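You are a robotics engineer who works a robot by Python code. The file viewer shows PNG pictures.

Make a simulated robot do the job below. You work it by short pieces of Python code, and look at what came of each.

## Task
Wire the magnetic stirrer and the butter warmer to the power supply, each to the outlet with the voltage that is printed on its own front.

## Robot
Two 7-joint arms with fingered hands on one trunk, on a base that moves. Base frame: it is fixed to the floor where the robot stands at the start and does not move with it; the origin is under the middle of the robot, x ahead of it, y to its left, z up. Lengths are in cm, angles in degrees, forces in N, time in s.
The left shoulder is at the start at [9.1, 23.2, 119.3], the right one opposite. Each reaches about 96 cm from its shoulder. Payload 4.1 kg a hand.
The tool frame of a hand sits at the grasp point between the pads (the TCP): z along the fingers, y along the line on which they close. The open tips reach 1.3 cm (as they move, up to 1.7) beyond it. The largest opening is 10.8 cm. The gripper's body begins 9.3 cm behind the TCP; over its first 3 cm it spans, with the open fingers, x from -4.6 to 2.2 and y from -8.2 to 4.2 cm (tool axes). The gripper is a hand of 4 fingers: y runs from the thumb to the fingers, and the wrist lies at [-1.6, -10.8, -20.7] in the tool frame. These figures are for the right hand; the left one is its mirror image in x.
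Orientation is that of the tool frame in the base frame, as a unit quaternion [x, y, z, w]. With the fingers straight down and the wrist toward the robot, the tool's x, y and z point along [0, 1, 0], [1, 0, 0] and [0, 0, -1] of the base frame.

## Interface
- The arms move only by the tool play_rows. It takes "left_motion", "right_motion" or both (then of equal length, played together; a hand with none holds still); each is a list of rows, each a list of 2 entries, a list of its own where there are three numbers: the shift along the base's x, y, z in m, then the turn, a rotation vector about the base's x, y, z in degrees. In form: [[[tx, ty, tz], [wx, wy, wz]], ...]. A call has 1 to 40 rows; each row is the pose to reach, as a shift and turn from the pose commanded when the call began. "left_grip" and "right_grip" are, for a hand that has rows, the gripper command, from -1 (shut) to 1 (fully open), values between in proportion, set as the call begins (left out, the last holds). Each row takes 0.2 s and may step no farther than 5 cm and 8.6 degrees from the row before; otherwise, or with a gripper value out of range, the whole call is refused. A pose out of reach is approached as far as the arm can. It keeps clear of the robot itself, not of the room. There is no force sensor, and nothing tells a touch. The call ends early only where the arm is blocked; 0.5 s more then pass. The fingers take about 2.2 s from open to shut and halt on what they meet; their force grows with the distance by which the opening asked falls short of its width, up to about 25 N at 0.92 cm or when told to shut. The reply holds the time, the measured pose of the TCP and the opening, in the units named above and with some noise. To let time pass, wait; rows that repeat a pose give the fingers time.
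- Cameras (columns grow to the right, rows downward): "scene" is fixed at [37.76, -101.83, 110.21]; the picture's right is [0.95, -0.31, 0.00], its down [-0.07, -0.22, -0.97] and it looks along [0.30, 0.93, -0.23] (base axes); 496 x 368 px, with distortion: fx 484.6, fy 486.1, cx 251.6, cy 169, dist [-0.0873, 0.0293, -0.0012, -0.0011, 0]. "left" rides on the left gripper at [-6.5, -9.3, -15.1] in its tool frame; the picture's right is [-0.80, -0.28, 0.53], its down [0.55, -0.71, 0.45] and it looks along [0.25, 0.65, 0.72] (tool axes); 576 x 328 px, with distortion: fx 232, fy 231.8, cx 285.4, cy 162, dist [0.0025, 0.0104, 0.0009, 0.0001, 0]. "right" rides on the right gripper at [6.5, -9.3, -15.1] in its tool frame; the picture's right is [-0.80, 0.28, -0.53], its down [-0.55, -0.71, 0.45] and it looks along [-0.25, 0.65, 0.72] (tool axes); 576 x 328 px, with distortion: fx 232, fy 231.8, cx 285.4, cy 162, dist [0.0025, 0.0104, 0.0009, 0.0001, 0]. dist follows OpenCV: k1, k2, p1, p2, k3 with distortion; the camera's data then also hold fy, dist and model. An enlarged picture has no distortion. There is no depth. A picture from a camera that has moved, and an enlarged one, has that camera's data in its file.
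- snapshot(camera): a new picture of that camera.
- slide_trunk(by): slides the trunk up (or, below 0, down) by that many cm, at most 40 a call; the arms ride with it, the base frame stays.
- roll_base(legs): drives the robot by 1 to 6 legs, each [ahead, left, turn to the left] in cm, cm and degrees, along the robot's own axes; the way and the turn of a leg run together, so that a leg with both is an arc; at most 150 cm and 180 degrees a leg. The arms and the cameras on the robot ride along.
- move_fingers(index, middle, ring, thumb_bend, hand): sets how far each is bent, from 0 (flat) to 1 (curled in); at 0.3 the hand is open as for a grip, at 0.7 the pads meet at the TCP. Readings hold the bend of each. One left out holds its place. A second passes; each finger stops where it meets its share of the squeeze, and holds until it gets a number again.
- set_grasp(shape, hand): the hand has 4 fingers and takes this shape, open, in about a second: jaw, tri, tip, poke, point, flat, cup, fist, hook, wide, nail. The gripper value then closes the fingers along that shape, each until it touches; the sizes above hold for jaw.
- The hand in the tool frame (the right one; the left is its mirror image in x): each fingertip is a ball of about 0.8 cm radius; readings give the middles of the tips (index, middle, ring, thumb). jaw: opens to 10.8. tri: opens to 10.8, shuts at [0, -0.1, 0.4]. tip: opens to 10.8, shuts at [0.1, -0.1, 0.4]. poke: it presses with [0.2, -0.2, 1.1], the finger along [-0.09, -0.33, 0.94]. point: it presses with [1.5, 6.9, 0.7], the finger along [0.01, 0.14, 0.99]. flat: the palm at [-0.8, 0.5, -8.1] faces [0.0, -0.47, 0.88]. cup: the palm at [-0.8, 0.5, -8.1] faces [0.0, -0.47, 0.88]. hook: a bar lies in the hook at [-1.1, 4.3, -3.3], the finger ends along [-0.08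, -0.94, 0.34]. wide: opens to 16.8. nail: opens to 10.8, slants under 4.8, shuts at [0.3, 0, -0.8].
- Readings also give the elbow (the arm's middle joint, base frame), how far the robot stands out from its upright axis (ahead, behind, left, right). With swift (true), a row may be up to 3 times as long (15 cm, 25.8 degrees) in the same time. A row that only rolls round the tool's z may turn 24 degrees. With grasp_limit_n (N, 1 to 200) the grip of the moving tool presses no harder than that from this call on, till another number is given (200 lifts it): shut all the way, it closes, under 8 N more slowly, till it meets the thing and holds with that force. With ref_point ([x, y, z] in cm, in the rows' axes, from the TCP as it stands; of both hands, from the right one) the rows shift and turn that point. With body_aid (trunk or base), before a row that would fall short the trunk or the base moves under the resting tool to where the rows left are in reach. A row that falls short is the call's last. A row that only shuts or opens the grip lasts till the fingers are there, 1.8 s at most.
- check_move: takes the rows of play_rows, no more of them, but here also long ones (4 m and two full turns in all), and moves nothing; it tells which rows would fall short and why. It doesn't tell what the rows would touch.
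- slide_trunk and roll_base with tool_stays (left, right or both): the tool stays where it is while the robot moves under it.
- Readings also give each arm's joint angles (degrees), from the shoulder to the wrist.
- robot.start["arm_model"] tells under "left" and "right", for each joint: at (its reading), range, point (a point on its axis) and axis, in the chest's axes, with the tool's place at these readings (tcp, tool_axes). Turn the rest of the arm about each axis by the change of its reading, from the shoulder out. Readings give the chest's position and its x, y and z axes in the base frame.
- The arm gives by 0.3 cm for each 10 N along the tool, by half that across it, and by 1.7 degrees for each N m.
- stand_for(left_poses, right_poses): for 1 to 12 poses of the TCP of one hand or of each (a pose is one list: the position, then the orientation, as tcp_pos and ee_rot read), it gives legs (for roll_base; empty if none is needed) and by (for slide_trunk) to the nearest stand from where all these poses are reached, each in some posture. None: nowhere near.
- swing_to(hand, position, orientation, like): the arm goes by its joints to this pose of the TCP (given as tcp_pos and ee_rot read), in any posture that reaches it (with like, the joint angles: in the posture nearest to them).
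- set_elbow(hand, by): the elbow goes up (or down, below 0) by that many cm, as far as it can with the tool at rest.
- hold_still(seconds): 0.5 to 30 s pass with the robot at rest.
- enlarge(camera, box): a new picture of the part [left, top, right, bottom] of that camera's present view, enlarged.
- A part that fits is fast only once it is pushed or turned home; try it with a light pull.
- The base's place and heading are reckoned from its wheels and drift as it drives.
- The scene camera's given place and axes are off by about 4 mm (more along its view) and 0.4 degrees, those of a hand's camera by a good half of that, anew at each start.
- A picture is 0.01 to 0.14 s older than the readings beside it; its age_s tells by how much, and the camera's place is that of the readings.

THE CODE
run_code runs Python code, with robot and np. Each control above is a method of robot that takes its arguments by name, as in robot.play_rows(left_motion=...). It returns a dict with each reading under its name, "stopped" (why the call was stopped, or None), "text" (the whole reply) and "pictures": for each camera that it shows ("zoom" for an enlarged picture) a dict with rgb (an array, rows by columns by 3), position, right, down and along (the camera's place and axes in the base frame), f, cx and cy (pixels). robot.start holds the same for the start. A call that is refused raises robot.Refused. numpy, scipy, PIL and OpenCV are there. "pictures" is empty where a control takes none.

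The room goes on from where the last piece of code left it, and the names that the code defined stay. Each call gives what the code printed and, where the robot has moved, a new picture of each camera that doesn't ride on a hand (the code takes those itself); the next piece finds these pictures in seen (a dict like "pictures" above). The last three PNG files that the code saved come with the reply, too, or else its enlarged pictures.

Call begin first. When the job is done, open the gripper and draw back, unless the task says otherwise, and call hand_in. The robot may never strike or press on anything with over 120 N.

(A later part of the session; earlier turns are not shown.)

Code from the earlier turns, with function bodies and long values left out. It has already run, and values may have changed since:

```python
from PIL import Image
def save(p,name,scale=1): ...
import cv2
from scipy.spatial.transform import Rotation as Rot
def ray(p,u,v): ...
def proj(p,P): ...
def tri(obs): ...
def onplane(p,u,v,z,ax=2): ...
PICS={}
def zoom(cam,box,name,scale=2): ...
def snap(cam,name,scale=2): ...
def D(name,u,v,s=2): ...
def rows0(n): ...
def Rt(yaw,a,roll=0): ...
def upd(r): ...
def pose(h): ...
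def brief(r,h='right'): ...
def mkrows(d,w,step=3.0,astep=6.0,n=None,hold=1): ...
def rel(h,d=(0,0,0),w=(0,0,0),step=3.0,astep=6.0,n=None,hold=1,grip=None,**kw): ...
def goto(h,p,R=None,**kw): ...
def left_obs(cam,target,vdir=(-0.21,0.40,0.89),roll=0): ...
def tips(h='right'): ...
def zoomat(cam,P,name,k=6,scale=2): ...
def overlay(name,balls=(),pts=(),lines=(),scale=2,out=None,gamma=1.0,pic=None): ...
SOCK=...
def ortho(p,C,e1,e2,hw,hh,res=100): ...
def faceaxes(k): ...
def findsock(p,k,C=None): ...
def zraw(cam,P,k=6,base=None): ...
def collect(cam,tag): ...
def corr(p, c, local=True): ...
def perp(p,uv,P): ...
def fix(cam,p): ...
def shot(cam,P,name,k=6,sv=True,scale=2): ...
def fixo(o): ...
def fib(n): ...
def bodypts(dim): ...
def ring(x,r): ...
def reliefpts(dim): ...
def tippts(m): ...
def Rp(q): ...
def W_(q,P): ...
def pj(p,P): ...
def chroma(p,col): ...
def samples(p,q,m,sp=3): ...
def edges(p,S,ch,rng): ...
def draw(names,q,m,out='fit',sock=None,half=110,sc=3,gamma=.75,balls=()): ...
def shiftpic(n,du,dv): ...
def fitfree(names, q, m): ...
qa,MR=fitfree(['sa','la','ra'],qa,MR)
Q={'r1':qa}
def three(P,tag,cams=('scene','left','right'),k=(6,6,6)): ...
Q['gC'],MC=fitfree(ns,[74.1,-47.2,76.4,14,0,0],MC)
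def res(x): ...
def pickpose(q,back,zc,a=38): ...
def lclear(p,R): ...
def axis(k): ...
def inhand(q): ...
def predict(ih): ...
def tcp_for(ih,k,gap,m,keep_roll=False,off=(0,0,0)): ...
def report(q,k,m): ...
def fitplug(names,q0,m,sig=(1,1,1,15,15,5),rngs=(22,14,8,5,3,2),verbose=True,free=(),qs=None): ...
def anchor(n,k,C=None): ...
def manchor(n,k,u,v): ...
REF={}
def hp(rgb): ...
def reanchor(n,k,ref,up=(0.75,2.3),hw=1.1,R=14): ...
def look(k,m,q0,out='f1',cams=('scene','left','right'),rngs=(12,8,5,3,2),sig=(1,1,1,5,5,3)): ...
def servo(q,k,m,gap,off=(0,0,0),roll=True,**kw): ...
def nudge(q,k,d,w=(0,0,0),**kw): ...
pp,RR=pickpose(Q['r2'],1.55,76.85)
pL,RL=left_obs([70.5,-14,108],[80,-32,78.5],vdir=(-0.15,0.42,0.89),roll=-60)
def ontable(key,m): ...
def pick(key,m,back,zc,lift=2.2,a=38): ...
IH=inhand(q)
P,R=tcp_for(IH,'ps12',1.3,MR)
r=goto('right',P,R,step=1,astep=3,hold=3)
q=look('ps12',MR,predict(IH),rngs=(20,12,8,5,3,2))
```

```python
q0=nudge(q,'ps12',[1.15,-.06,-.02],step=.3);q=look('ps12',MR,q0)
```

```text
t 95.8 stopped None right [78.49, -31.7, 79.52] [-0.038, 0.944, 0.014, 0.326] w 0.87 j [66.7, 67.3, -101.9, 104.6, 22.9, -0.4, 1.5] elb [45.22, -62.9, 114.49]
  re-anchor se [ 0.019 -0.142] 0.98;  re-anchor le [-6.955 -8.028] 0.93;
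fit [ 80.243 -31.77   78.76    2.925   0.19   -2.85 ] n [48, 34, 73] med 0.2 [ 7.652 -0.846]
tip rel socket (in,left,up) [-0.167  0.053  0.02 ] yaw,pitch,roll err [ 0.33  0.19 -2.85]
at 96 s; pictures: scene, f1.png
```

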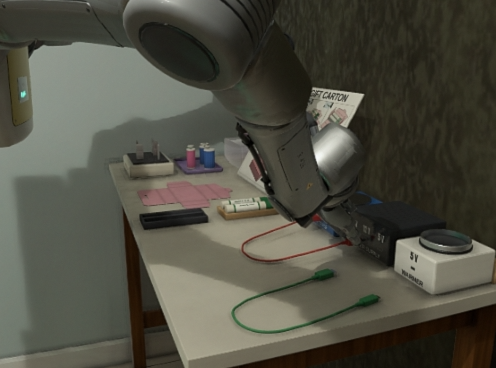

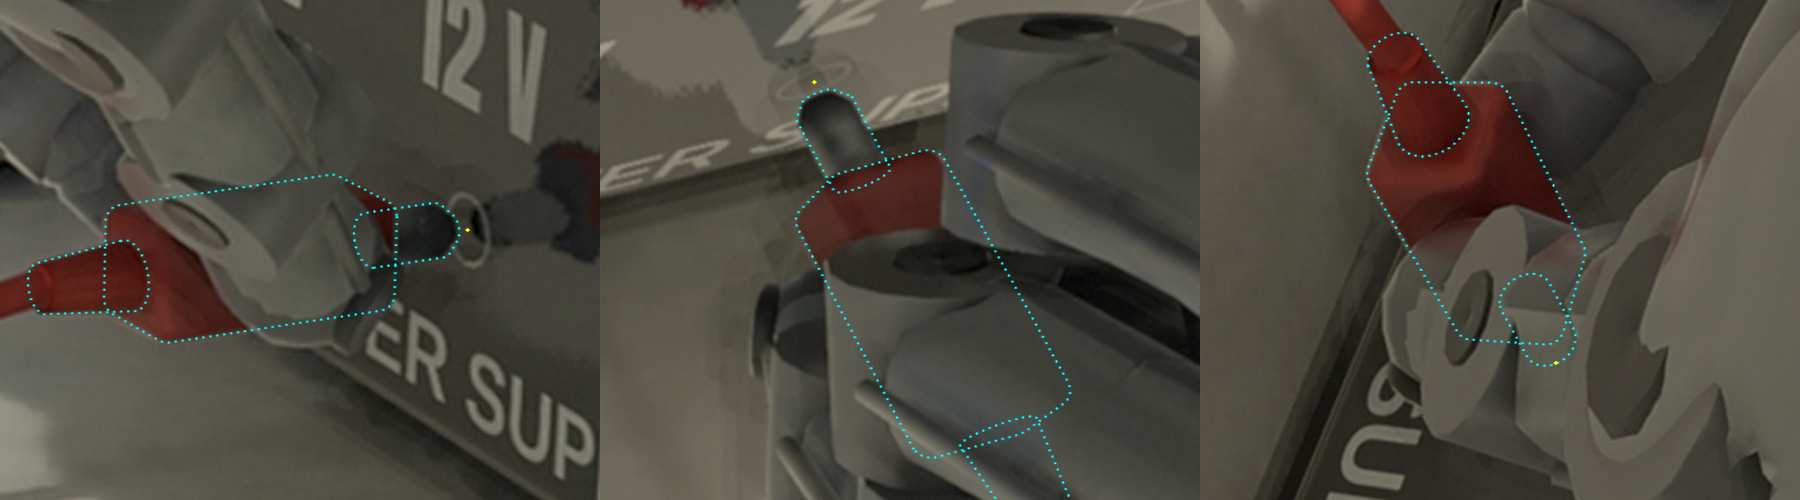

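```python
q0=nudge(q,'ps12',[.1,-.05,-.03],hold=1)
q0=nudge(q0,'ps12',[.75,-.02,-.04]);q=look('ps12',MR,q0);print(inhand(q)[0])
```

```text
t 96.6 stopped None right [78.63, -31.68, 79.54] [-0.038, 0.944, 0.014, 0.326] w 0.87 j [66.7, 67.1, -101.9, 104.2, 22.9, -0.2, 1.4] elb [45.76, -62.92, 114.15]
t 98.9 stopped None right [79.25, -31.83, 79.52] [-0.038, 0.944, 0.014, 0.326] w 0.77 j [67.6, 66.5, -102.9, 102.9, 23.4, 0.7, 1.6] elb [46.1, -62.82, 114.56]
  re-anchor se [0.016 0.049] 0.92;  re-anchor le [-7.721 -7.927] 0.47;
fit [ 80.803 -31.817  78.739   2.026  -0.648  -3.728] n [45, 29, 70] med 0.19 [1.942 1.857]
tip rel socket (in,left,up) [ 0.391 -0.035  0.013] yaw,pitch,roll err [-0.57 -0.65 -3.73]
[-0.737 -0.114  1.57 ]
at 99 s; pictures: scene, f1.png
```

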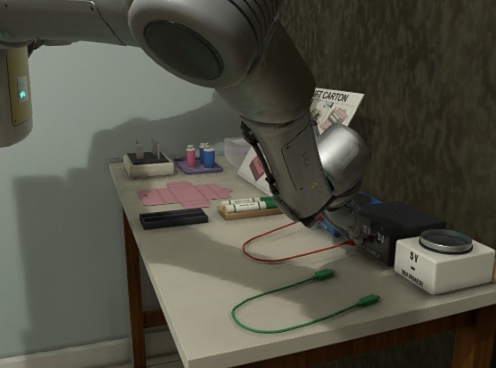

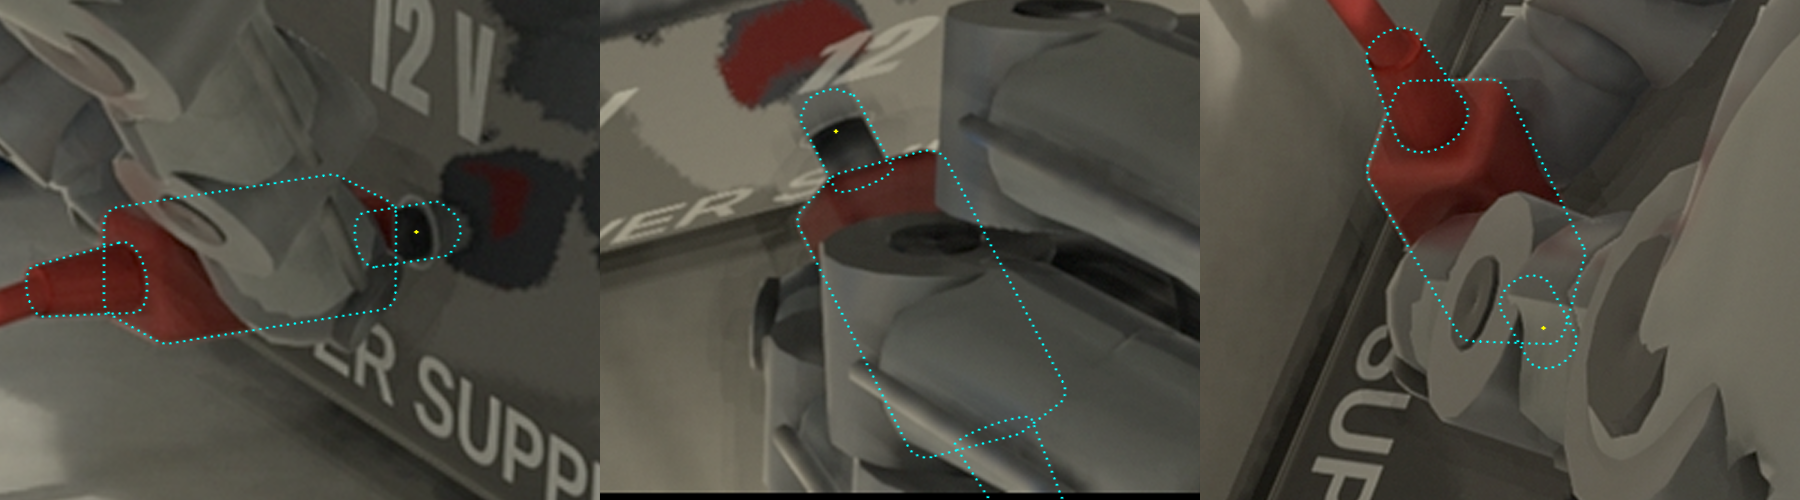

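```python
q0=nudge(q,'ps12',[.9,0,-.03]);q0[:3]=SOCK['ps12']-axis('ps12')*.05;q=look('ps12',MR,q0);print(inhand(q)[0])
```

```text
t 101.4 stopped None right [79.92, -31.82, 79.58] [-0.038, 0.946, 0.014, 0.323] w 0.75 j [69.0, 65.6, -104.3, 101.3, 24.3, 1.9, 1.9] elb [46.65, -62.13, 114.69]
  re-anchor se [ 1.641 -1.119] 0.64;  re-anchor le [-11.263 -13.597] 0.57;
fit [ 81.347 -31.823  78.727   1.878   0.139  -4.746] n [40, 4, 70] med 0.14 [ 4.092 -3.665]
tip rel socket (in,left,up) [ 0.934 -0.068 -0.013] yaw,pitch,roll err [-0.72  0.14 -4.75]
[-0.603 -0.12   1.545]
at 101 s; pictures: scene, f1.png
```

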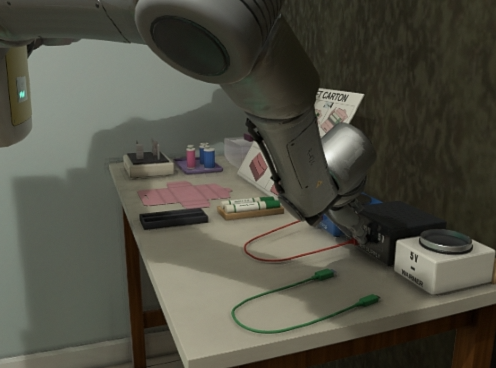

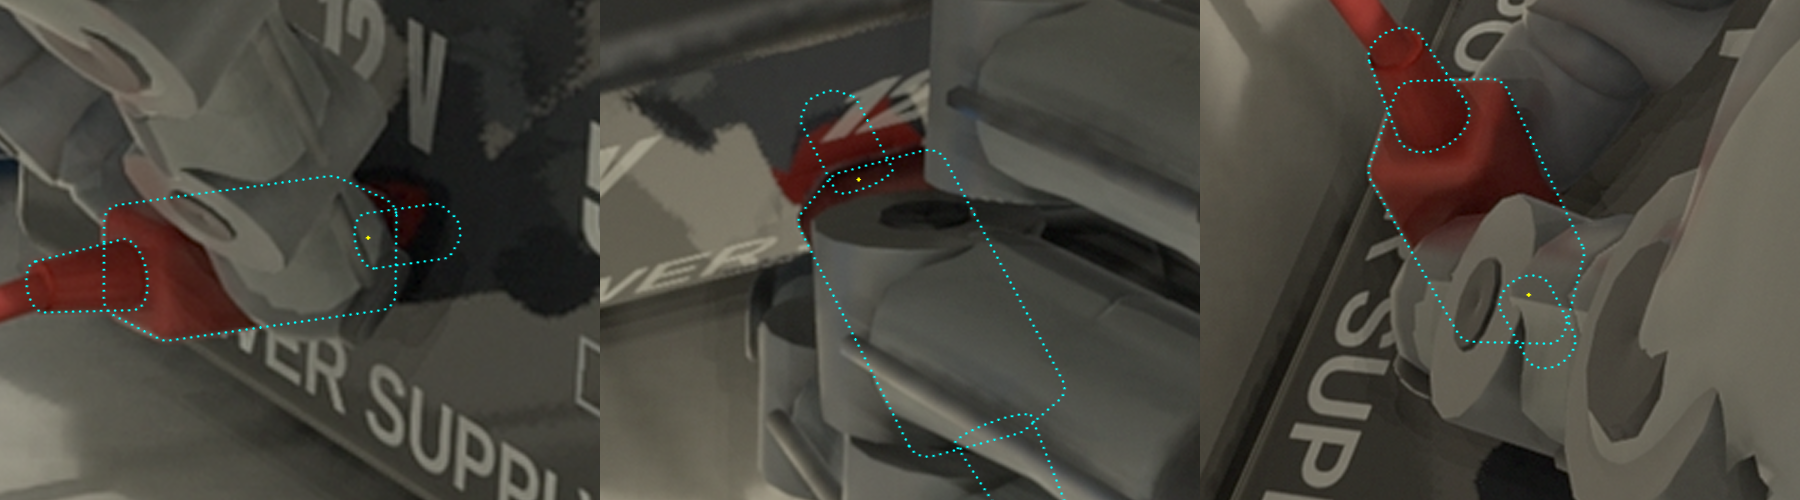

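```python
nudge(q,'ps12',[.15,0,0])
nudge(q,'ps12',[-.85,0,0],step=.2);q=look('ps12',MR,q,out='f2',rngs=(8,5,3,2))
nudge(q,'ps12',[.55,0,0],step=.2);nudge(q,'ps12',[-.25,0,0],step=.2,hold=1)
r=rel('right',n=1,hold=4,grip=-0.58);brief(r);print(r['right_fingertips'])
r=rel('right',(-1.5,0,3.5),step=.7);r=rel('right',(-4,-5,2),step=2);brief(r)
q=look('ps12',MR,q,cams=('scene','left'),rngs=(8,5,3,2));Q['r2']=q
```

```text
t 102.6 stopped None right [79.93, -31.83, 79.56] [-0.038, 0.946, 0.014, 0.323] w 0.75 j [69.0, 65.6, -104.4, 101.1, 24.3, 2.1, 1.9] elb [46.92, -61.97, 114.89]
t 104.3 stopped None right [79.68, -31.69, 79.38] [-0.042, 0.945, 0.015, 0.325] w 0.74 j [68.7, 65.9, -104.2, 101.8, 23.8, 1.9, 1.6] elb [46.82, -62.24, 114.68]
  re-anchor se [ 1.533 -0.908] 0.74;  re-anchor le [-0.049 -9.072] 0.62;
fit [ 81.349 -31.771  78.704   2.105  -0.668  -4.311] n [36, 6, 69] med 0.16 [-2.852 -2.485]
tip rel socket (in,left,up) [ 0.938 -0.012 -0.022] yaw,pitch,roll err [-0.49 -0.67 -4.31]
t 105.6 stopped None right [79.71, -31.67, 79.47] [-0.042, 0.945, 0.016, 0.323] w 0.74 j [69.3, 65.6, -104.8, 101.3, 24.2, 2.4, 1.9] elb [46.77, -62.07, 114.7]
t 106.7 stopped None right [79.68, -31.67, 79.45] [-0.042, 0.945, 0.016, 0.324] w 0.74 j [69.0, 65.8, -104.4, 101.5, 24.0, 2.2, 1.8] elb [46.59, -62.32, 114.51]
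t 108.6 stopped None right [79.91, -31.73, 79.32] [-0.042, 0.945, 0.015, 0.324] w 2.14 j [68.9, 65.7, -104.3, 101.3, 24.0, 2.2, 1.7] elb [46.59, -62.32, 114.51]
[[0.08, 1.92, 0.48], [-1.0, -0.48, -5.16], [-2.76, -0.74, -5.99], [-0.1, -2.06, 0.37]]
t 111.6 stopped None right [74.39, -36.71, 85.04] [-0.041, 0.945, 0.014, 0.325] w 2.14 j [74.6, 79.1, -110.1, 113.4, 21.8, 4.1, 2.8] elb [40.66, -66.32, 120.6]
  re-anchor se [ 1.397 -0.23 ] 0.94;  re-anchor le [ 0.171 -8.828] 0.96;
fit [ 81.372 -31.733  78.738   1.501  -0.498  -3.748] n [77, 121] med 0.14 []
tip rel socket (in,left,up) [0.963 0.014 0.009] yaw,pitch,roll err [-1.1  -0.5  -3.75]
at 112 s; pictures: scene, f2.png, f1.png
```

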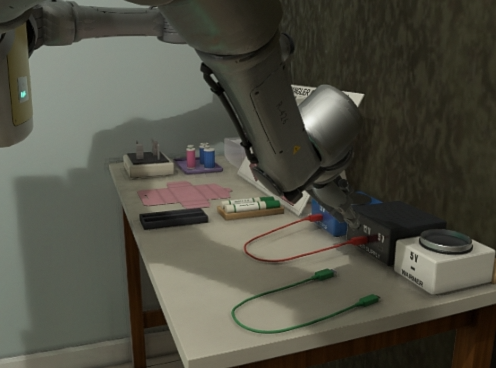

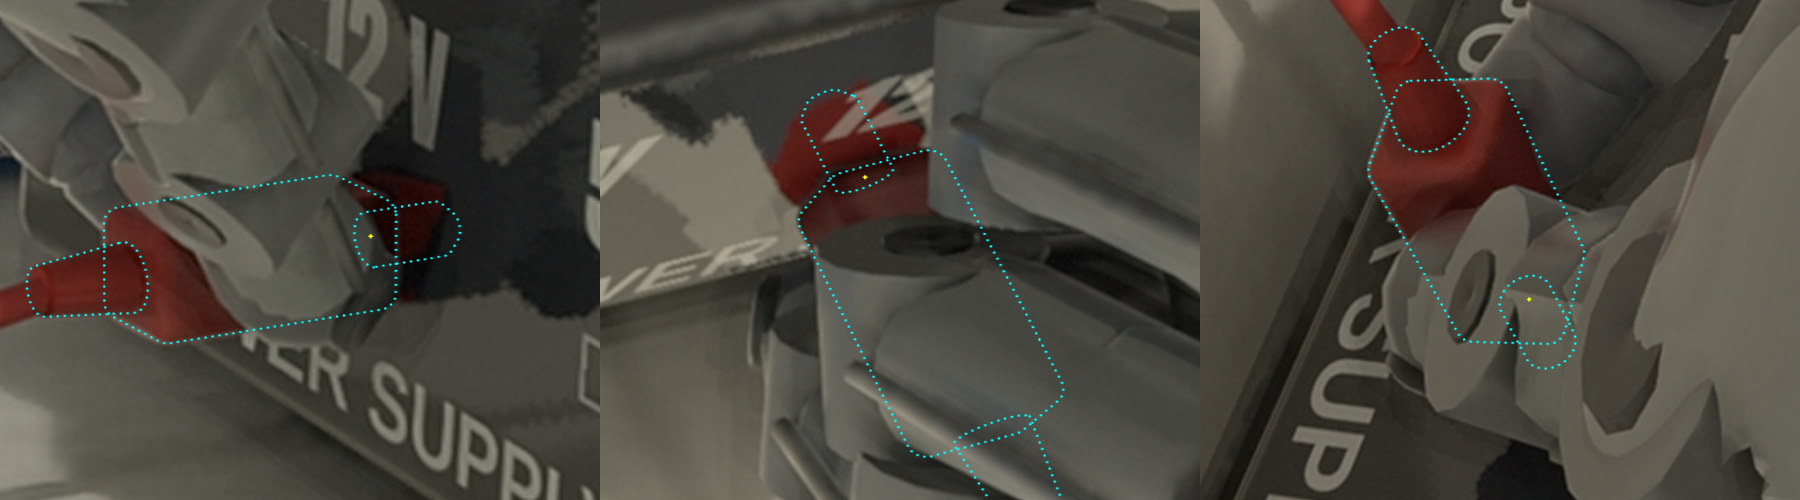

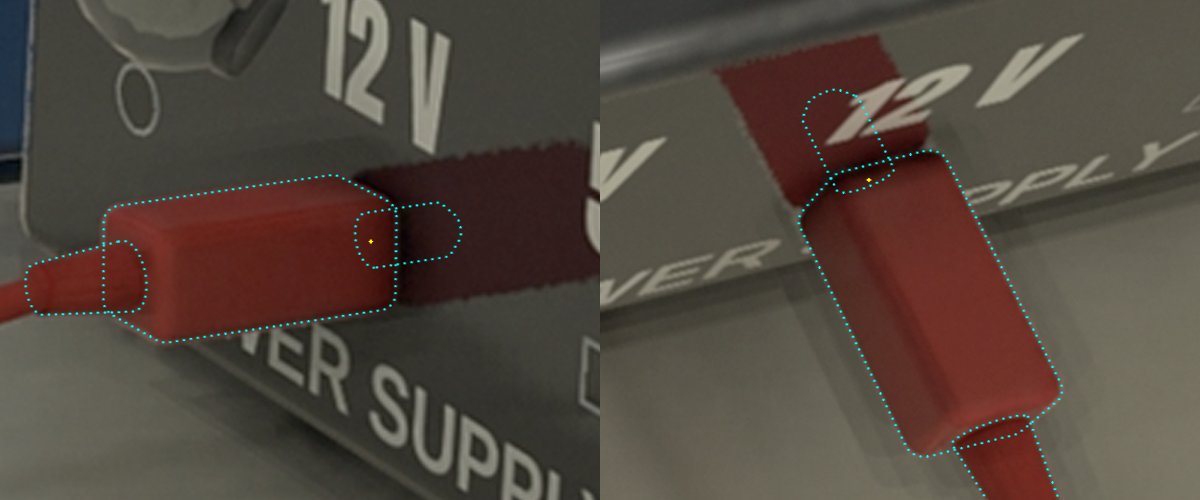

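```python
pp,RR=pickpose(Q['gC'],1.5,76.75)
r=goto('right',pp+[0,0,6],RR,hold=2);brief(r)
pL,RL=left_obs([71.5,-27,108],[81,-45,78.5],vdir=(-0.15,0.42,0.89),roll=-60);print(lclear(pL,RL))
r=goto('left',pL,RL);brief(r,'left')
r=upd(robot.hold_still(seconds=.5))
q=ontable('gC',MC);print(Q['gC'])
shot('left',SOCK['wa']+[-.7,0,.5],'lref',6,sv=False);shot('scene',SOCK['wa']+[-.7,0,.5],'sref',6,sv=False)
overlay('lref',pts=[SOCK['wa']],gamma=.8);overlay('sref',pts=[SOCK['wa']],gamma=.8)
```

```text
t 113.1 stopped None right [72.37, -47.62, 83.01] [-0.111, 0.939, 0.038, 0.323] w 2.14 j [77.5, 84.1, -122.6, 99.5, 14.4, 30.0, -0.2] elb [38.13, -67.63, 121.98]
(4.1, array([ 69.8, -29.7,  87.3]), array([ 83.5, -15.8, 104.4]))
t 114.7 stopped None left [75.97, -27.16, 89.78] [0.618, 0.741, -0.251, 0.077] w 0.0 j [89.7, 22.9, -83.8, 74.6, -105.9, 54.3, -84.6] elb [59.65, 13.74, 118.04]
fit [ 73.962 -47.329  76.352  13.417  -0.001  -0.   ] n [81, 117] med 0.25 [-5.188 -2.638]
[ 73.958 -47.337  76.351  13.574   0.37    0.173]
at 115 s; pictures: scene, f1.png, lref_o.png, sref_o.png
```

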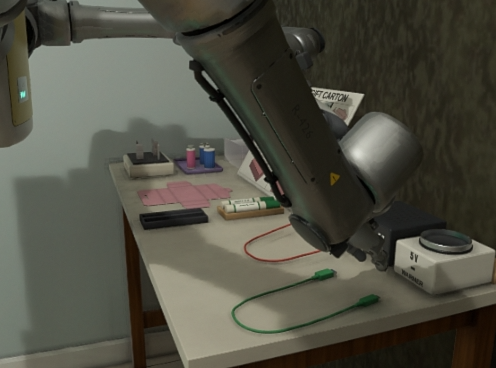

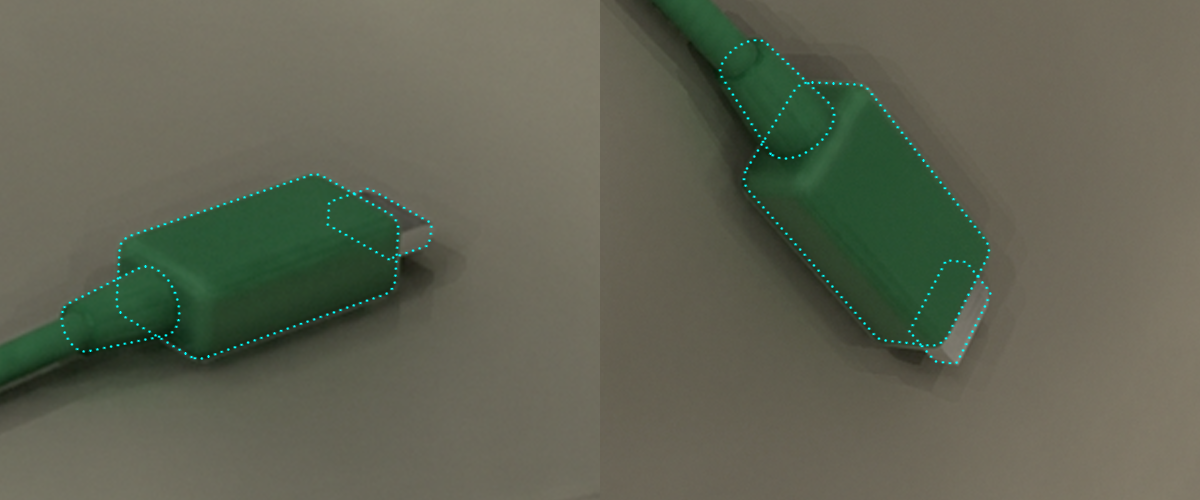

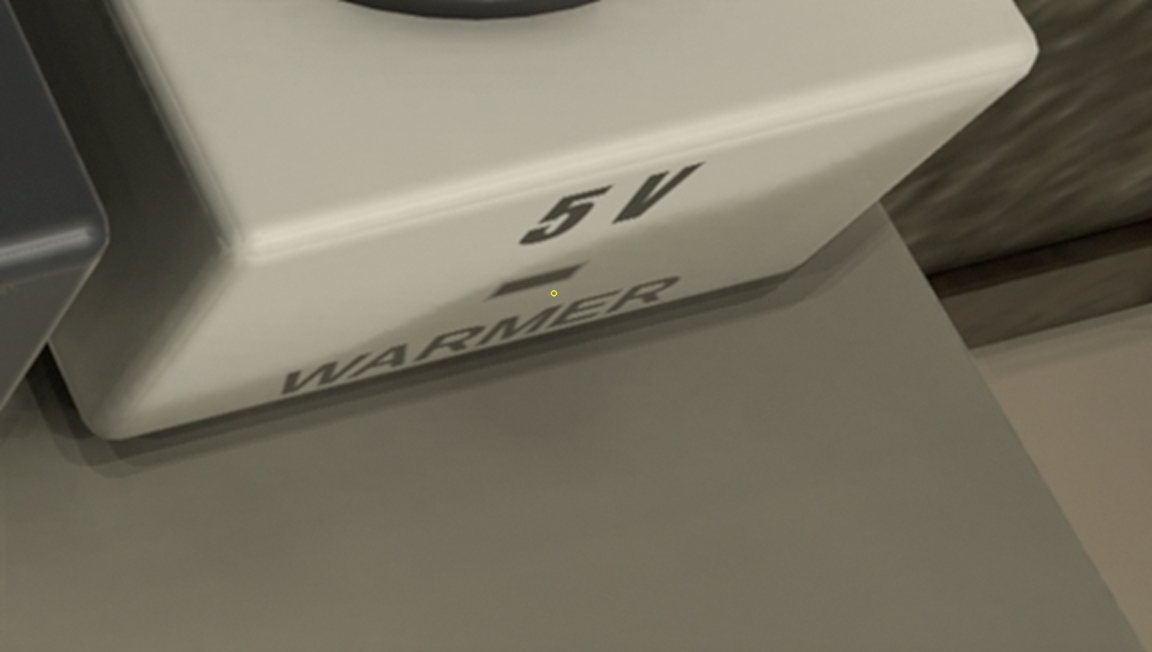

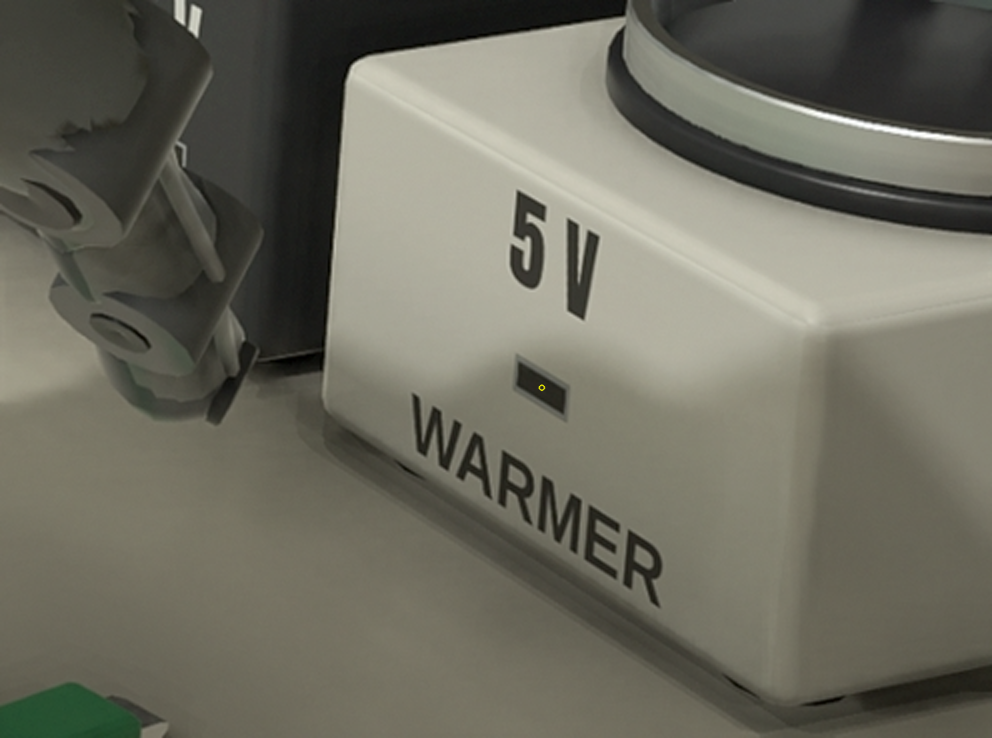

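```python
print(manchor('lref','wa',536,282));anchor('sref','wa')
REF['wa']={'s':PICS['sref'],'l':PICS['lref']}
Q['gC']=q
pp,RR=pickpose(Q['gC'],1.5,76.9)
r=goto('right',pp+[0,0,1.3],RR,step=1.5,hold=2);r=goto('right',pp+[0,0,.7],RR,hold=2);brief(r)
r=goto('right',pp+[0,0,.2],RR,hold=2)
def tipshot(P):
    return fix('scene',zraw('scene',P,6))
ims=[]
for i in range(5):
    if i: r=rel('right',(0,0,-.15),hold=1)
    print(i,r['right_tcp_pos'],r['right_joint angles'],r['right_fingertips'][0],r['right_fingertips'][3],tips()[[0,3],2])
    p=tipshot(Q['gC'][:3]);c=pj(p,W_(Q['gC'],np.array([[-1.3,-1.,0]])))[0].astype(int)
    ims.append(cv2.resize(p['rgb'][c[1]-70:c[1]+50,c[0]-60:c[0]+60],None,fx=3,fy=3,interpolation=cv2.INTER_CUBIC))
im=(255*(np.hstack(ims)/255.)**.7).astype(np.uint8);im[::30,::6]=[0,255,255];Image.fromarray(im).save('f1.png')
```

```text
[-8.727 -5.407]
anchor sref [-0.253  0.246] 0.87
t 117.0 stopped None right [72.34, -47.66, 78.0] [-0.111, 0.939, 0.038, 0.323] w 2.14 j [69.3, 80.2, -118.0, 96.3, 18.2, 29.0, -6.2] elb [39.3, -67.51, 118.71]
0 [72.19, -47.48, 77.56] [68.4, 79.9, -117.4, 96.3, 18.5, 28.6, -6.8] [0.08, 1.92, 0.48] [-0.1, -2.06, 0.37] [77.133 77.329]
1 [72.25, -47.4, 77.36] [68.2, 79.8, -117.3, 96.0, 18.6, 28.7, -6.9] [0.08, 1.92, 0.48] [-0.1, -2.06, 0.37] [76.933 77.129]
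2 [72.16, -47.52, 77.3] [67.9, 79.8, -117.1, 96.1, 18.7, 28.6, -7.2] [0.08, 1.92, 0.48] [-0.1, -2.06, 0.37] [76.873 77.069]
3 [72.16, -47.48, 77.27] [67.7, 79.7, -116.9, 95.9, 18.8, 28.7, -7.3] [0.01, 1.86, 0.42] [-0.1, -2.06, 0.37] [76.936 77.038]
4 [72.15, -47.5, 77.25] [67.5, 79.7, -116.8, 95.8, 18.9, 29.0, -7.5] [0.01, 1.86, 0.42] [-0.1, -2.06, 0.37] [76.92  77.013]
at 121 s; pictures: scene, f1.png
```

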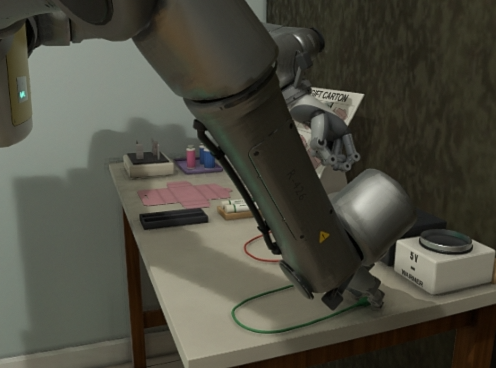

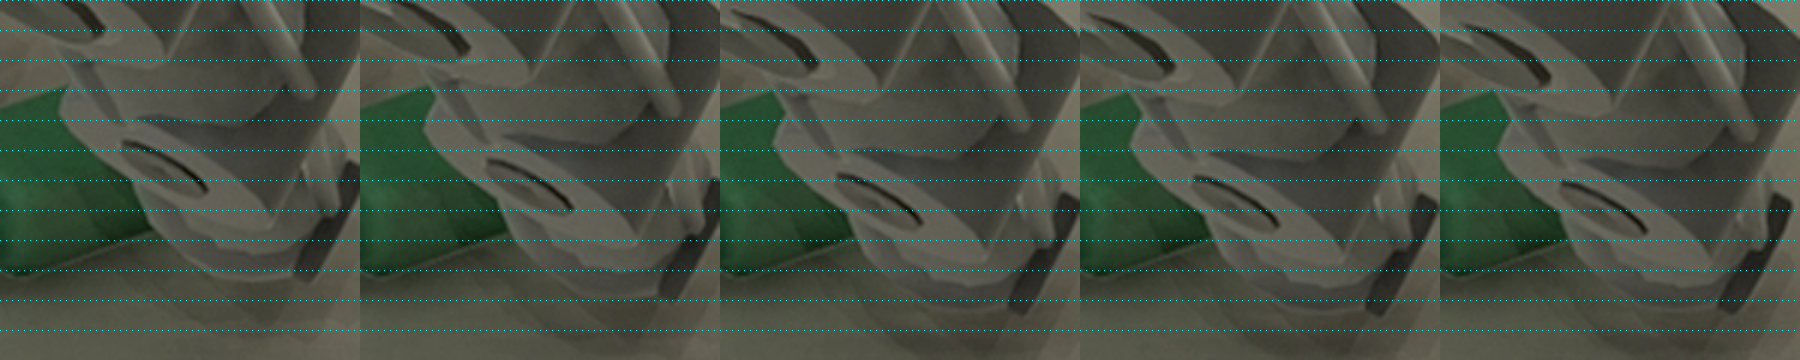

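```python
r=rel('right',(0,0,.15),hold=1);brief(r)
r=rel('right',n=1,hold=6,grip=-1,grasp_limit_n=8);brief(r);print(tips()[[0,3]],r['right_fingertips'])
r=rel('right',(0,0,2.5),step=.5,hold=2);brief(r);print(r['right_fingertips'])
q0=Q['gC']+[0,0,2.2,0,0,0]
ns=three(W_(q0,np.array([-1.,0,0])),'e',cams=('scene','right'),k=(6,4))
q,_=fitplug(ns,q0,MC,sig=(1,.2,1,5,10,5),free=['re']);draw(ns,q,MC,'f1',balls=tips()[[0,3]])
```

```text
t 121.6 stopped None right [72.15, -47.56, 77.27] [-0.11, 0.939, 0.038, 0.323] w 2.18 j [67.7, 79.8, -116.9, 95.9, 18.8, 28.9, -7.3] elb [39.28, -67.36, 118.12]
t 123.5 stopped None right [72.17, -47.48, 77.34] [-0.111, 0.939, 0.04, 0.324] w 0.67 j [67.7, 79.7, -116.9, 95.8, 18.7, 29.1, -7.2] elb [39.24, -67.46, 118.11]
[[ 72.145 -46.261  76.913]
 [ 72.588 -48.572  77.047]] [[0.06, 1.19, 0.5], [-0.88, -0.39, -5.97], [-2.69, -0.58, -6.84], [0.06, -1.16, 0.32]]
t 125.0 stopped None right [72.06, -47.59, 79.64] [-0.111, 0.939, 0.037, 0.323] w 0.67 j [71.2, 81.9, -118.5, 97.9, 16.2, 28.8, -3.8] elb [38.56, -67.68, 119.59]
[[0.1, 1.31, 0.48], [-0.9, -0.31, -6.03], [-2.69, -0.58, -6.84], [-0.01, -1.25, 0.29]]
fit [ 73.667 -47.316  78.744  13.963  -0.442   0.687] n [49, 65] med 0.18 [ 2.212 -2.404]
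at 125 s; pictures: scene, f1.png
```

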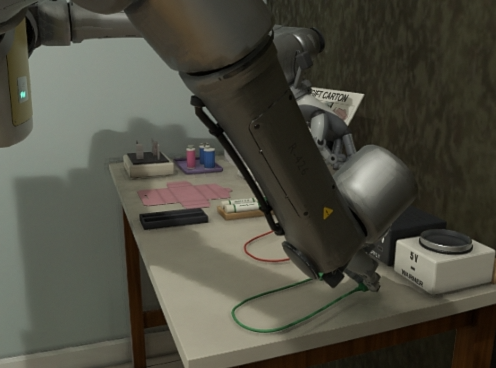

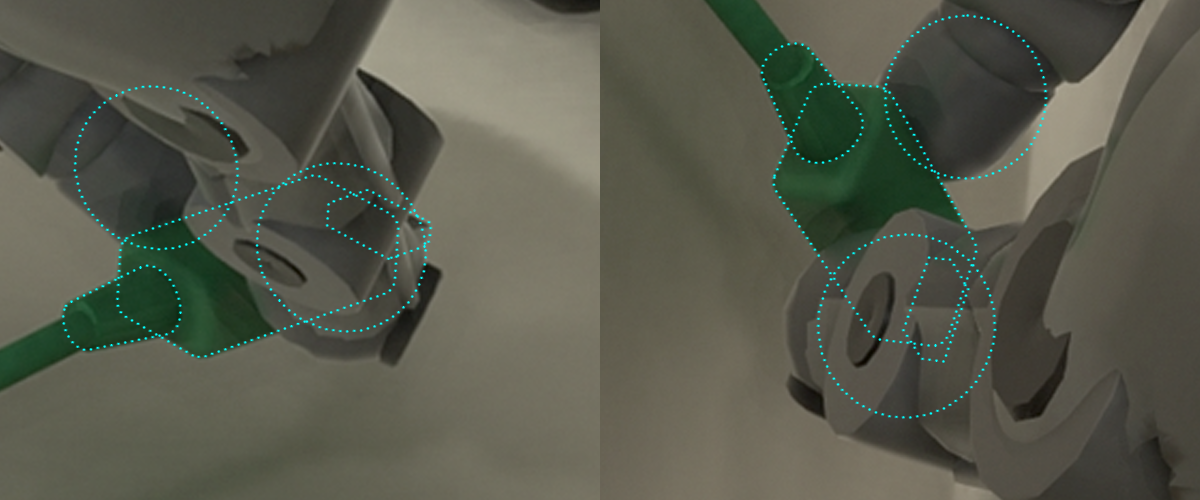

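```python
for F in (15,22):
    r=rel('right',n=1,hold=4,grip=-1,grasp_limit_n=F);print(r['right_fingertips'])
    ns=three(W_(q,np.array([-1.,0,0])),'e',cams=('scene','right'),k=(6,4))
    q,_=fitplug(ns,q,MC,sig=(1,.2,1,5,10,5),free=['re'],rngs=(10,5,3,2))
    if abs(q[4])>4 or abs(q[5])>6: break
draw(ns,q,MC,'f1')
```

```text
[[0.1, 1.31, 0.48], [-0.84, -0.27, -6.29], [-2.71, -0.39, -7.1], [0.09, -1.23, 0.28]]
fit [ 73.7   -47.323  78.704  12.101  -0.596  -1.162] n [48, 73] med 0.22 [ 1.322 -2.816]
[[0.07, 1.23, 0.51], [-0.84, -0.27, -6.29], [-2.71, -0.39, -7.1], [0.11, -1.1, 0.39]]
fit [ 73.719 -47.362  78.689  11.664  -0.918   1.517] n [48, 64] med 0.18 [ 1.46  -3.035]
at 127 s; pictures: scene, f1.png
```

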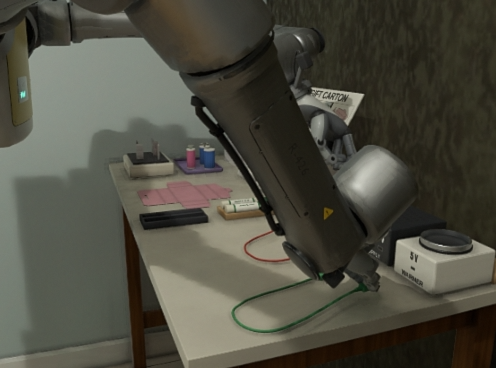

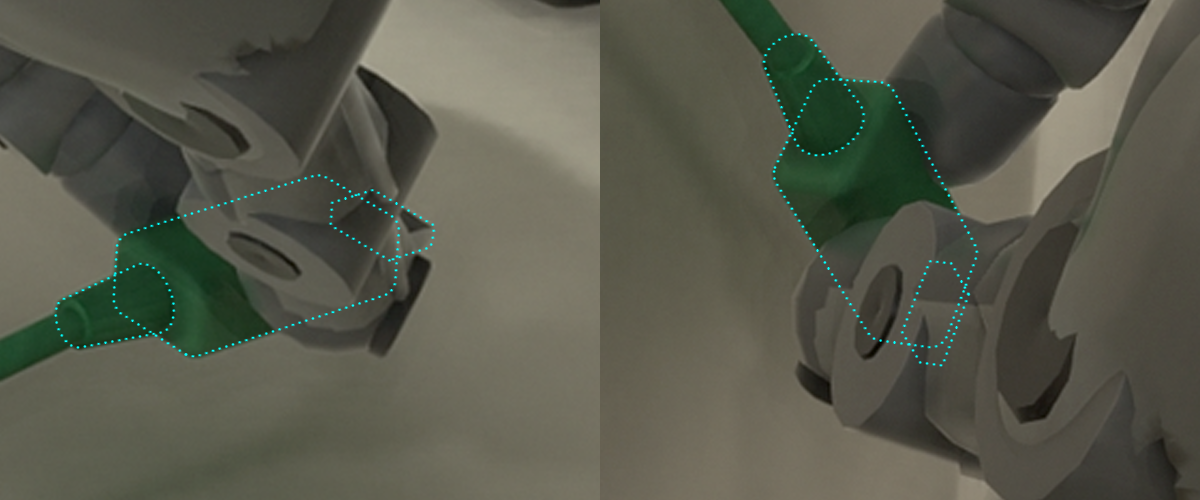

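```python
q[5]=0.3
IH=inhand(q);P,R=tcp_for(IH,'wa',1.3,MC)
r=goto('right',P,R,step=1,astep=3,hold=3);brief(r)
q=look('wa',MC,predict(IH),rngs=(20,12,8,5,3,2))
```

```text
t 129.8 stopped None right [78.48, -44.74, 79.78] [-0.038, 0.947, 0.011, 0.318] w 0.0 j [72.3, 75.0, -115.2, 95.1, 24.0, 19.2, -0.1] elb [42.75, -65.32, 118.63]
  re-anchor se [-0.174  0.291] 0.99;  re-anchor le [-9.181 -5.12 ] 0.96;
fit [ 80.131 -44.775  78.815   2.719  -0.077   0.102] n [0, 0, 0] med 0.0 [0. 0.]
tip rel socket (in,left,up) [-1.183  0.109  0.104] yaw,pitch,roll err [ 0.22 -0.08  0.1 ]
at 130 s; pictures: scene, f1.png
```

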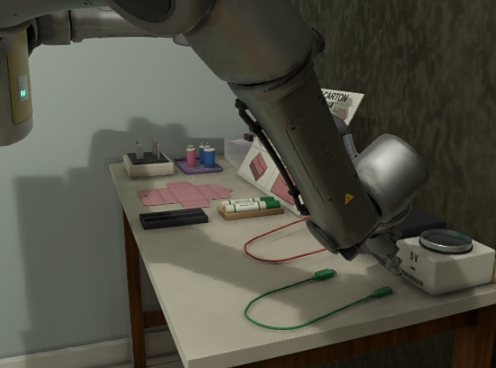

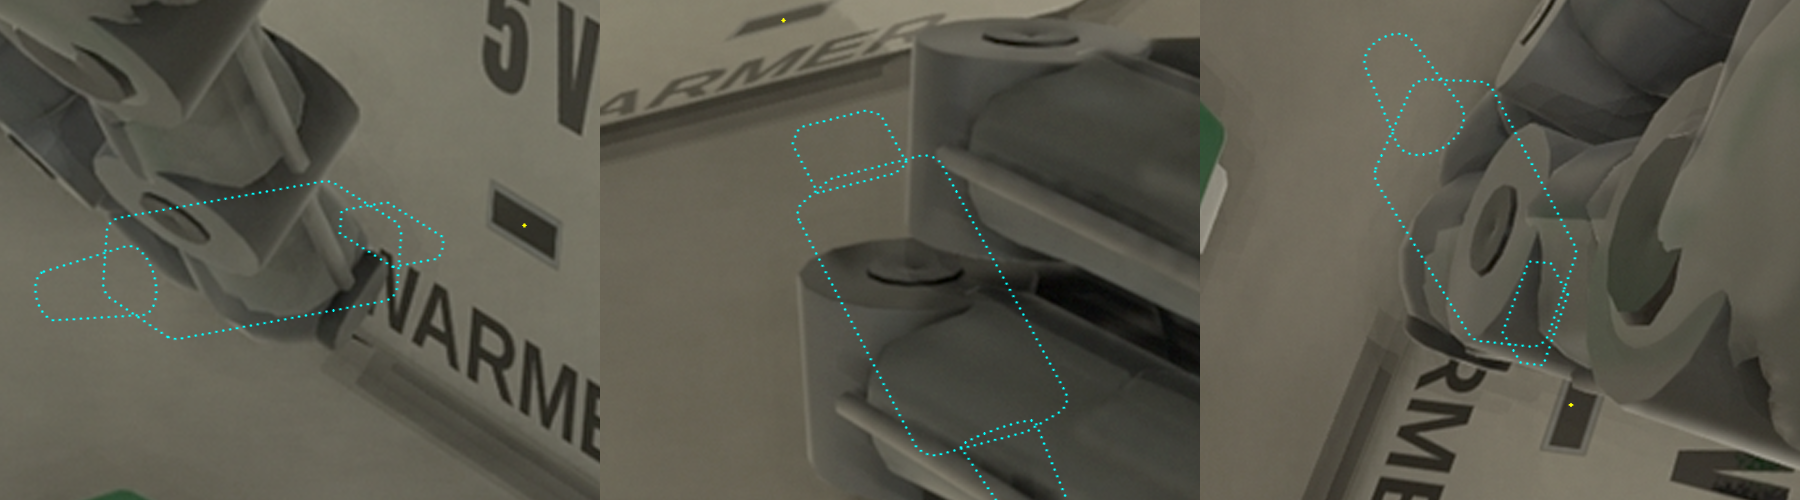

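```python
r=rel('right',(-3,0,4),step=1.5,grip=-0.58);r=goto('right',[64,-50,97],Rt(0,38));brief(r)
r=goto('left',[66,-22,90],Rot.from_euler('z',-20,degrees=True)*Rot.from_quat([.7071,.7071,0,0]));brief(r,'left')
upd(robot.set_grasp(shape='nail',hand='left'))
ims=[]
for g in (-0.5,-0.75,-1):
    r=rel('left',n=1,hold=5,grip=g);print(g,r['left_width'],r['left_fingertips'],r['left_bend'])
    p=fix('scene',zraw('scene',pose('left')[0]+[0,0,1],6));ims.append(p['rgb'])
Image.fromarray((255*(np.hstack(ims)/255.)**.7).astype(np.uint8)).resize((1860,461),Image.LANCZOS).save('f1.png')
shot('scene',[75,-44,76.5],'sg',4)
```

```text
t 136.1 stopped None right [64.25, -50.05, 97.06] [0.0, 0.946, -0.002, 0.325] w 2.13 j [94.0, 108.9, -124.5, 117.4, -17.8, 24.7, 39.5] elb [22.91, -70.25, 127.92]
t 138.3 stopped None left [66.09, -22.2, 90.02] [0.819, 0.574, 0.001, 0.003] w 0.0 j [101.5, 24.8, -93.4, 100.5, -120.5, 62.8, -90.4] elb [59.03, 12.89, 126.42]
-0.5 2.61 [[-0.26, 2.14, -0.7], [0.98, -0.4, -5.08], [2.68, -0.71, -5.93], [-0.01, -2.16, -0.92]] [0.69, 0.93, 0.95, 0.3]
-0.75 1.33 [[-0.23, 1.41, -0.72], [0.89, -0.4, -5.17], [2.64, -0.69, -5.97], [-0.17, -1.53, -0.94]] [0.72, 0.93, 0.95, 0.3]
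-1 0.0 [[-0.39, 0.4, -0.81], [0.84, -0.31, -6.34], [2.67, -0.49, -7.05], [-0.26, -0.54, -0.87]] [0.74, 1.0, 1.0, 0.24]
at 146 s; pictures: scene, f1.png, sg.png
```

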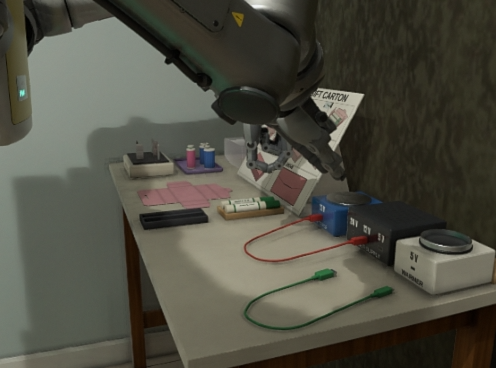

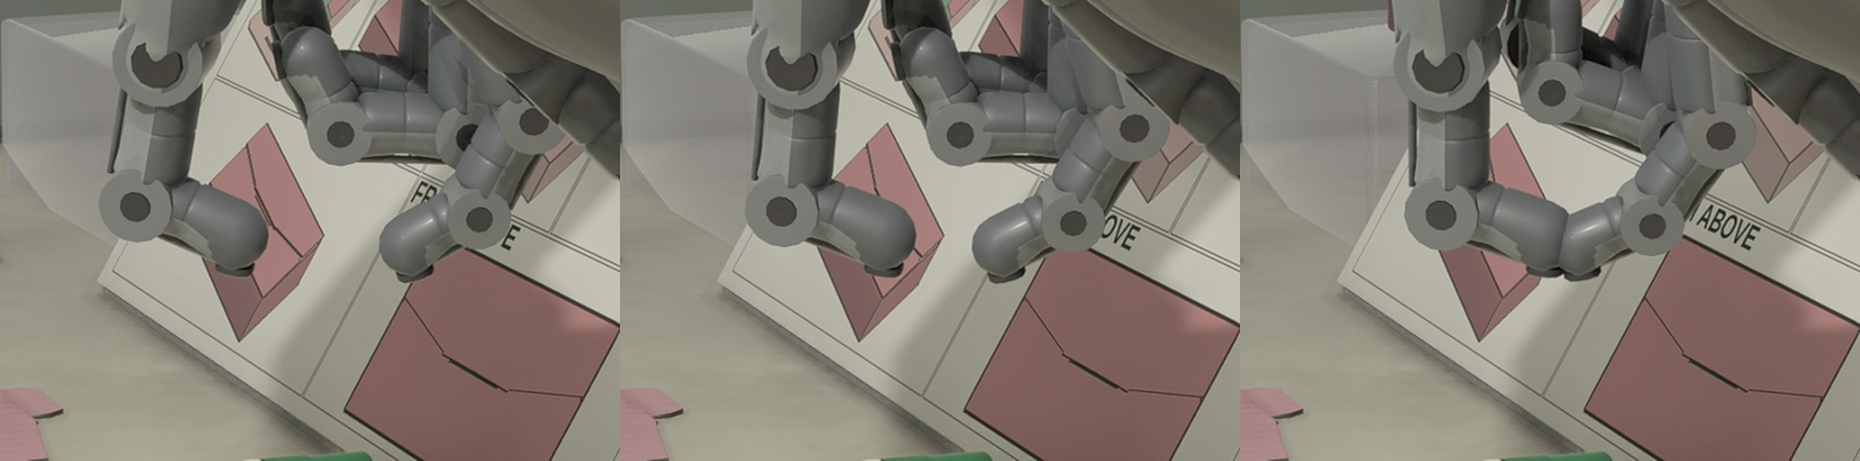

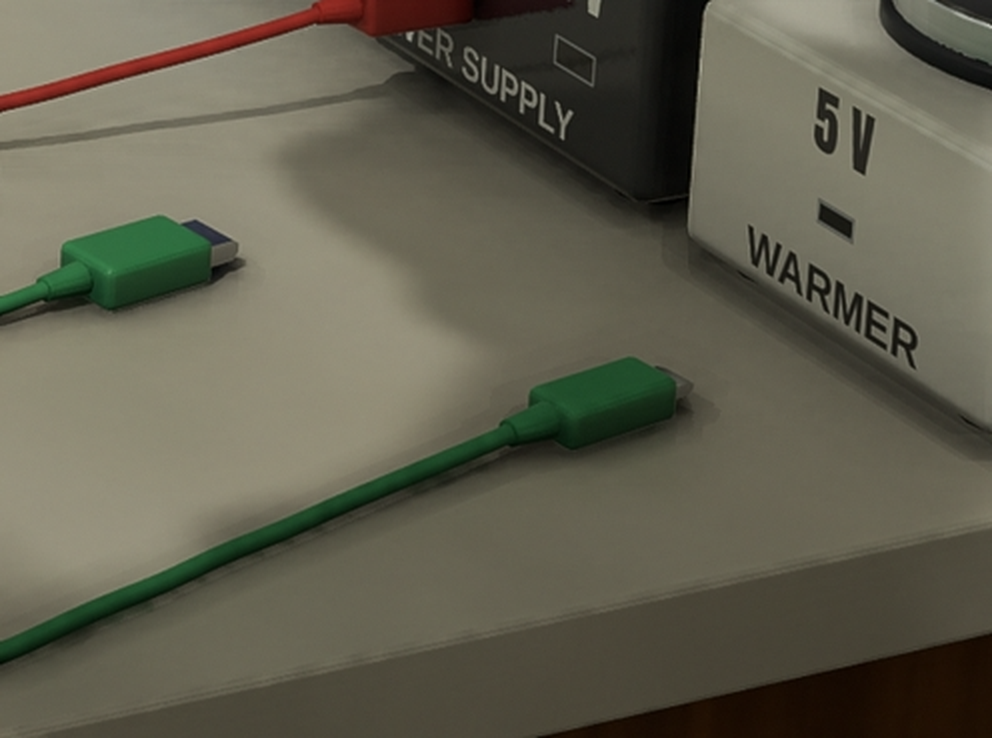

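```python
upd(robot.set_grasp(shape='fist',hand='left'))
r=goto('left',pL,RL);brief(r,'left')
c=onplane(*D('sg',675,392),76.35);print(c);Q['gC'][:2]=c[:2]+[-.1,.5];Q['gC'][3]=10
PICS['sp']=fix('scene',zraw('scene',Q['gC'][:3],6))
Q['gC'],_=fitplug(['sp'],Q['gC'],MC,sig=(1,1,.01,15,.1,.1))
pp,RR=pickpose(Q['gC'],1.5,76.75,44)
r=goto('right',pp+[-2,0,7],RR,hold=2);brief(r)
r=upd(robot.set_elbow(hand='right',by=-8));brief(r)
q=ontable('gC',MC)
```

```text
t 150.0 stopped None left [75.86, -27.32, 89.4] [0.618, 0.742, -0.248, 0.076] w 0.0 j [89.3, 22.6, -84.0, 74.3, -106.6, 54.1, -84.3] elb [59.9, 13.93, 118.15]
[ 77.625 -46.105  76.35 ]
fit [ 77.391 -45.748  76.352  12.365  -0.002  -0.003] n [100] med 0.2 []
t 152.1 stopped None right [73.35, -46.15, 84.08] [-0.097, 0.922, 0.042, 0.373] w 2.13 j [67.6, 85.3, -109.4, 103.0, 16.6, 24.5, -5.9] elb [36.37, -68.49, 120.4]
t 153.6 stopped None right [73.35, -46.12, 84.08] [-0.097, 0.923, 0.041, 0.371] w 2.13 j [38.4, 82.1, -69.1, 94.6, -21.8, 30.6, 26.4] elb [33.13, -69.69, 112.87]
fit [ 77.391 -45.765  76.354  12.074   0.     -0.003] n [96, 124] med 0.31 [-1.529 -3.598]
at 154 s; pictures: scene, f1.png
```

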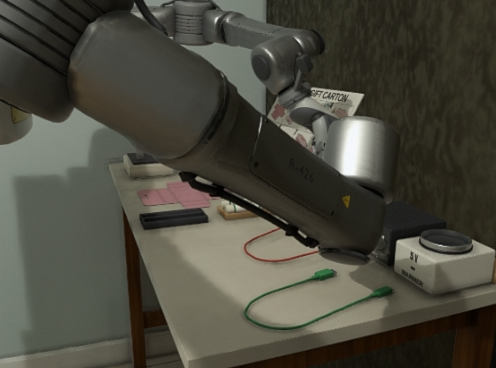

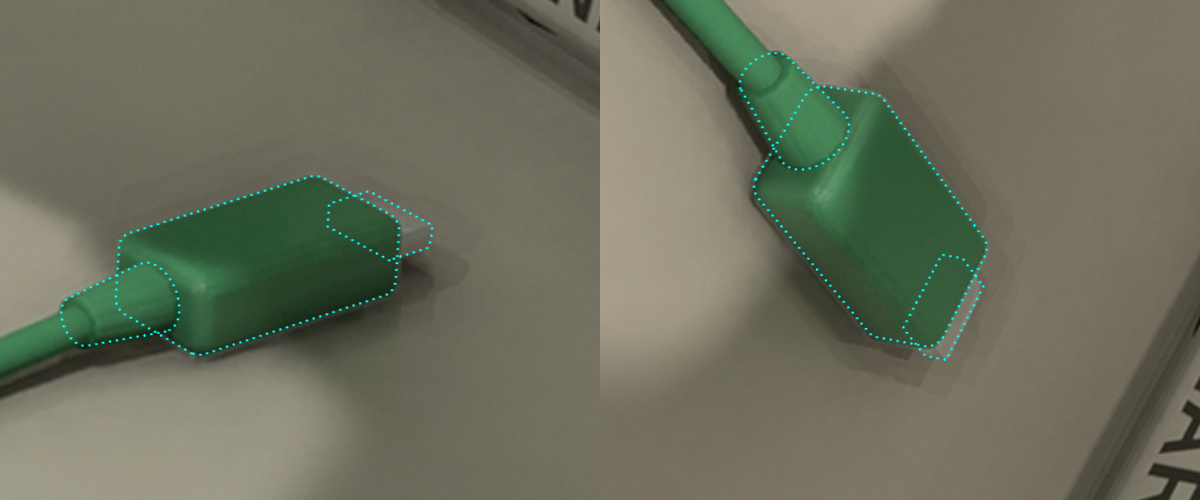

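```python
Q['gC']=q
r=upd(robot.set_elbow(hand='right',by=9));brief(r)
pp,RR=pickpose(Q['gC'],1.55,76.9,44)
r=goto('right',pp+[0,0,1.5],RR,step=1.5,hold=2);r=goto('right',pp+[0,0,.8],RR,hold=2);brief(r)
r=goto('right',pp+[0,0,.25],RR,hold=2)
def strip(P,hw=60):
    p=tipshot(P);c=pj(p,np.atleast_2d(P))[0].astype(int)
    return cv2.resize(p['rgb'][c[1]-60:c[1]+60,c[0]-hw:c[0]+hw],None,fx=3,fy=3,interpolation=cv2.INTER_CUBIC)
def showstrip(ims,out='f1'):
    im=(255*(np.hstack(ims)/255.)**.7).astype(np.uint8);im[::30,::6]=[0,255,255];Image.fromarray(im).save(out+'.png')
ims=[];PT=W_(Q['gC'],np.array([-1.3,-1.3,0.3]))
for i in range(5):
    if i: r=rel('right',(0,0,-.15),hold=1)
    print(i,r['right_tcp_pos'],r['right_fingertips'][0],r['right_fingertips'][3],tips()[[0,3],2])
    ims.append(strip(PT))
showstrip(ims)
ns=three(W_(q,np.array([-1.,0,0])),'e',cams=('scene','right'),k=(6,4));draw(ns,q,MC,'f2',balls=tips()[[0,3]])
```

```text
t 155.2 stopped None right [73.33, -46.18, 84.08] [-0.096, 0.922, 0.042, 0.372] w 2.13 j [73.2, 85.2, -116.2, 104.4, 23.0, 24.5, -11.2] elb [37.14, -68.22, 121.17]
t 157.7 stopped None right [75.62, -45.85, 78.03] [-0.099, 0.922, 0.038, 0.372] w 2.13 j [64.8, 77.8, -111.1, 96.3, 26.5, 25.0, -16.4] elb [40.03, -66.97, 116.68]
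0 [75.56, -46.03, 77.59] [0.08, 1.8, 0.51] [-0.09, -2.1, 0.33] [77.174 77.41 ]
1 [75.69, -46.03, 77.32] [0.08, 1.8, 0.51] [-0.09, -2.1, 0.33] [76.904 77.14 ]
2 [75.63, -46.05, 77.13] [0.08, 1.8, 0.51] [-0.09, -2.1, 0.33] [76.714 76.95 ]
3 [75.63, -46.1, 77.15] [0.13, 1.87, 0.37] [-0.18, -1.85, 0.31] [76.8   77.049]
4 [75.53, -46.0, 77.21] [0.08, 1.33, 0.39] [-0.01, -1.3, 0.21] [76.881 77.061]
at 162 s; pictures: scene, f1.png, f2.png
```

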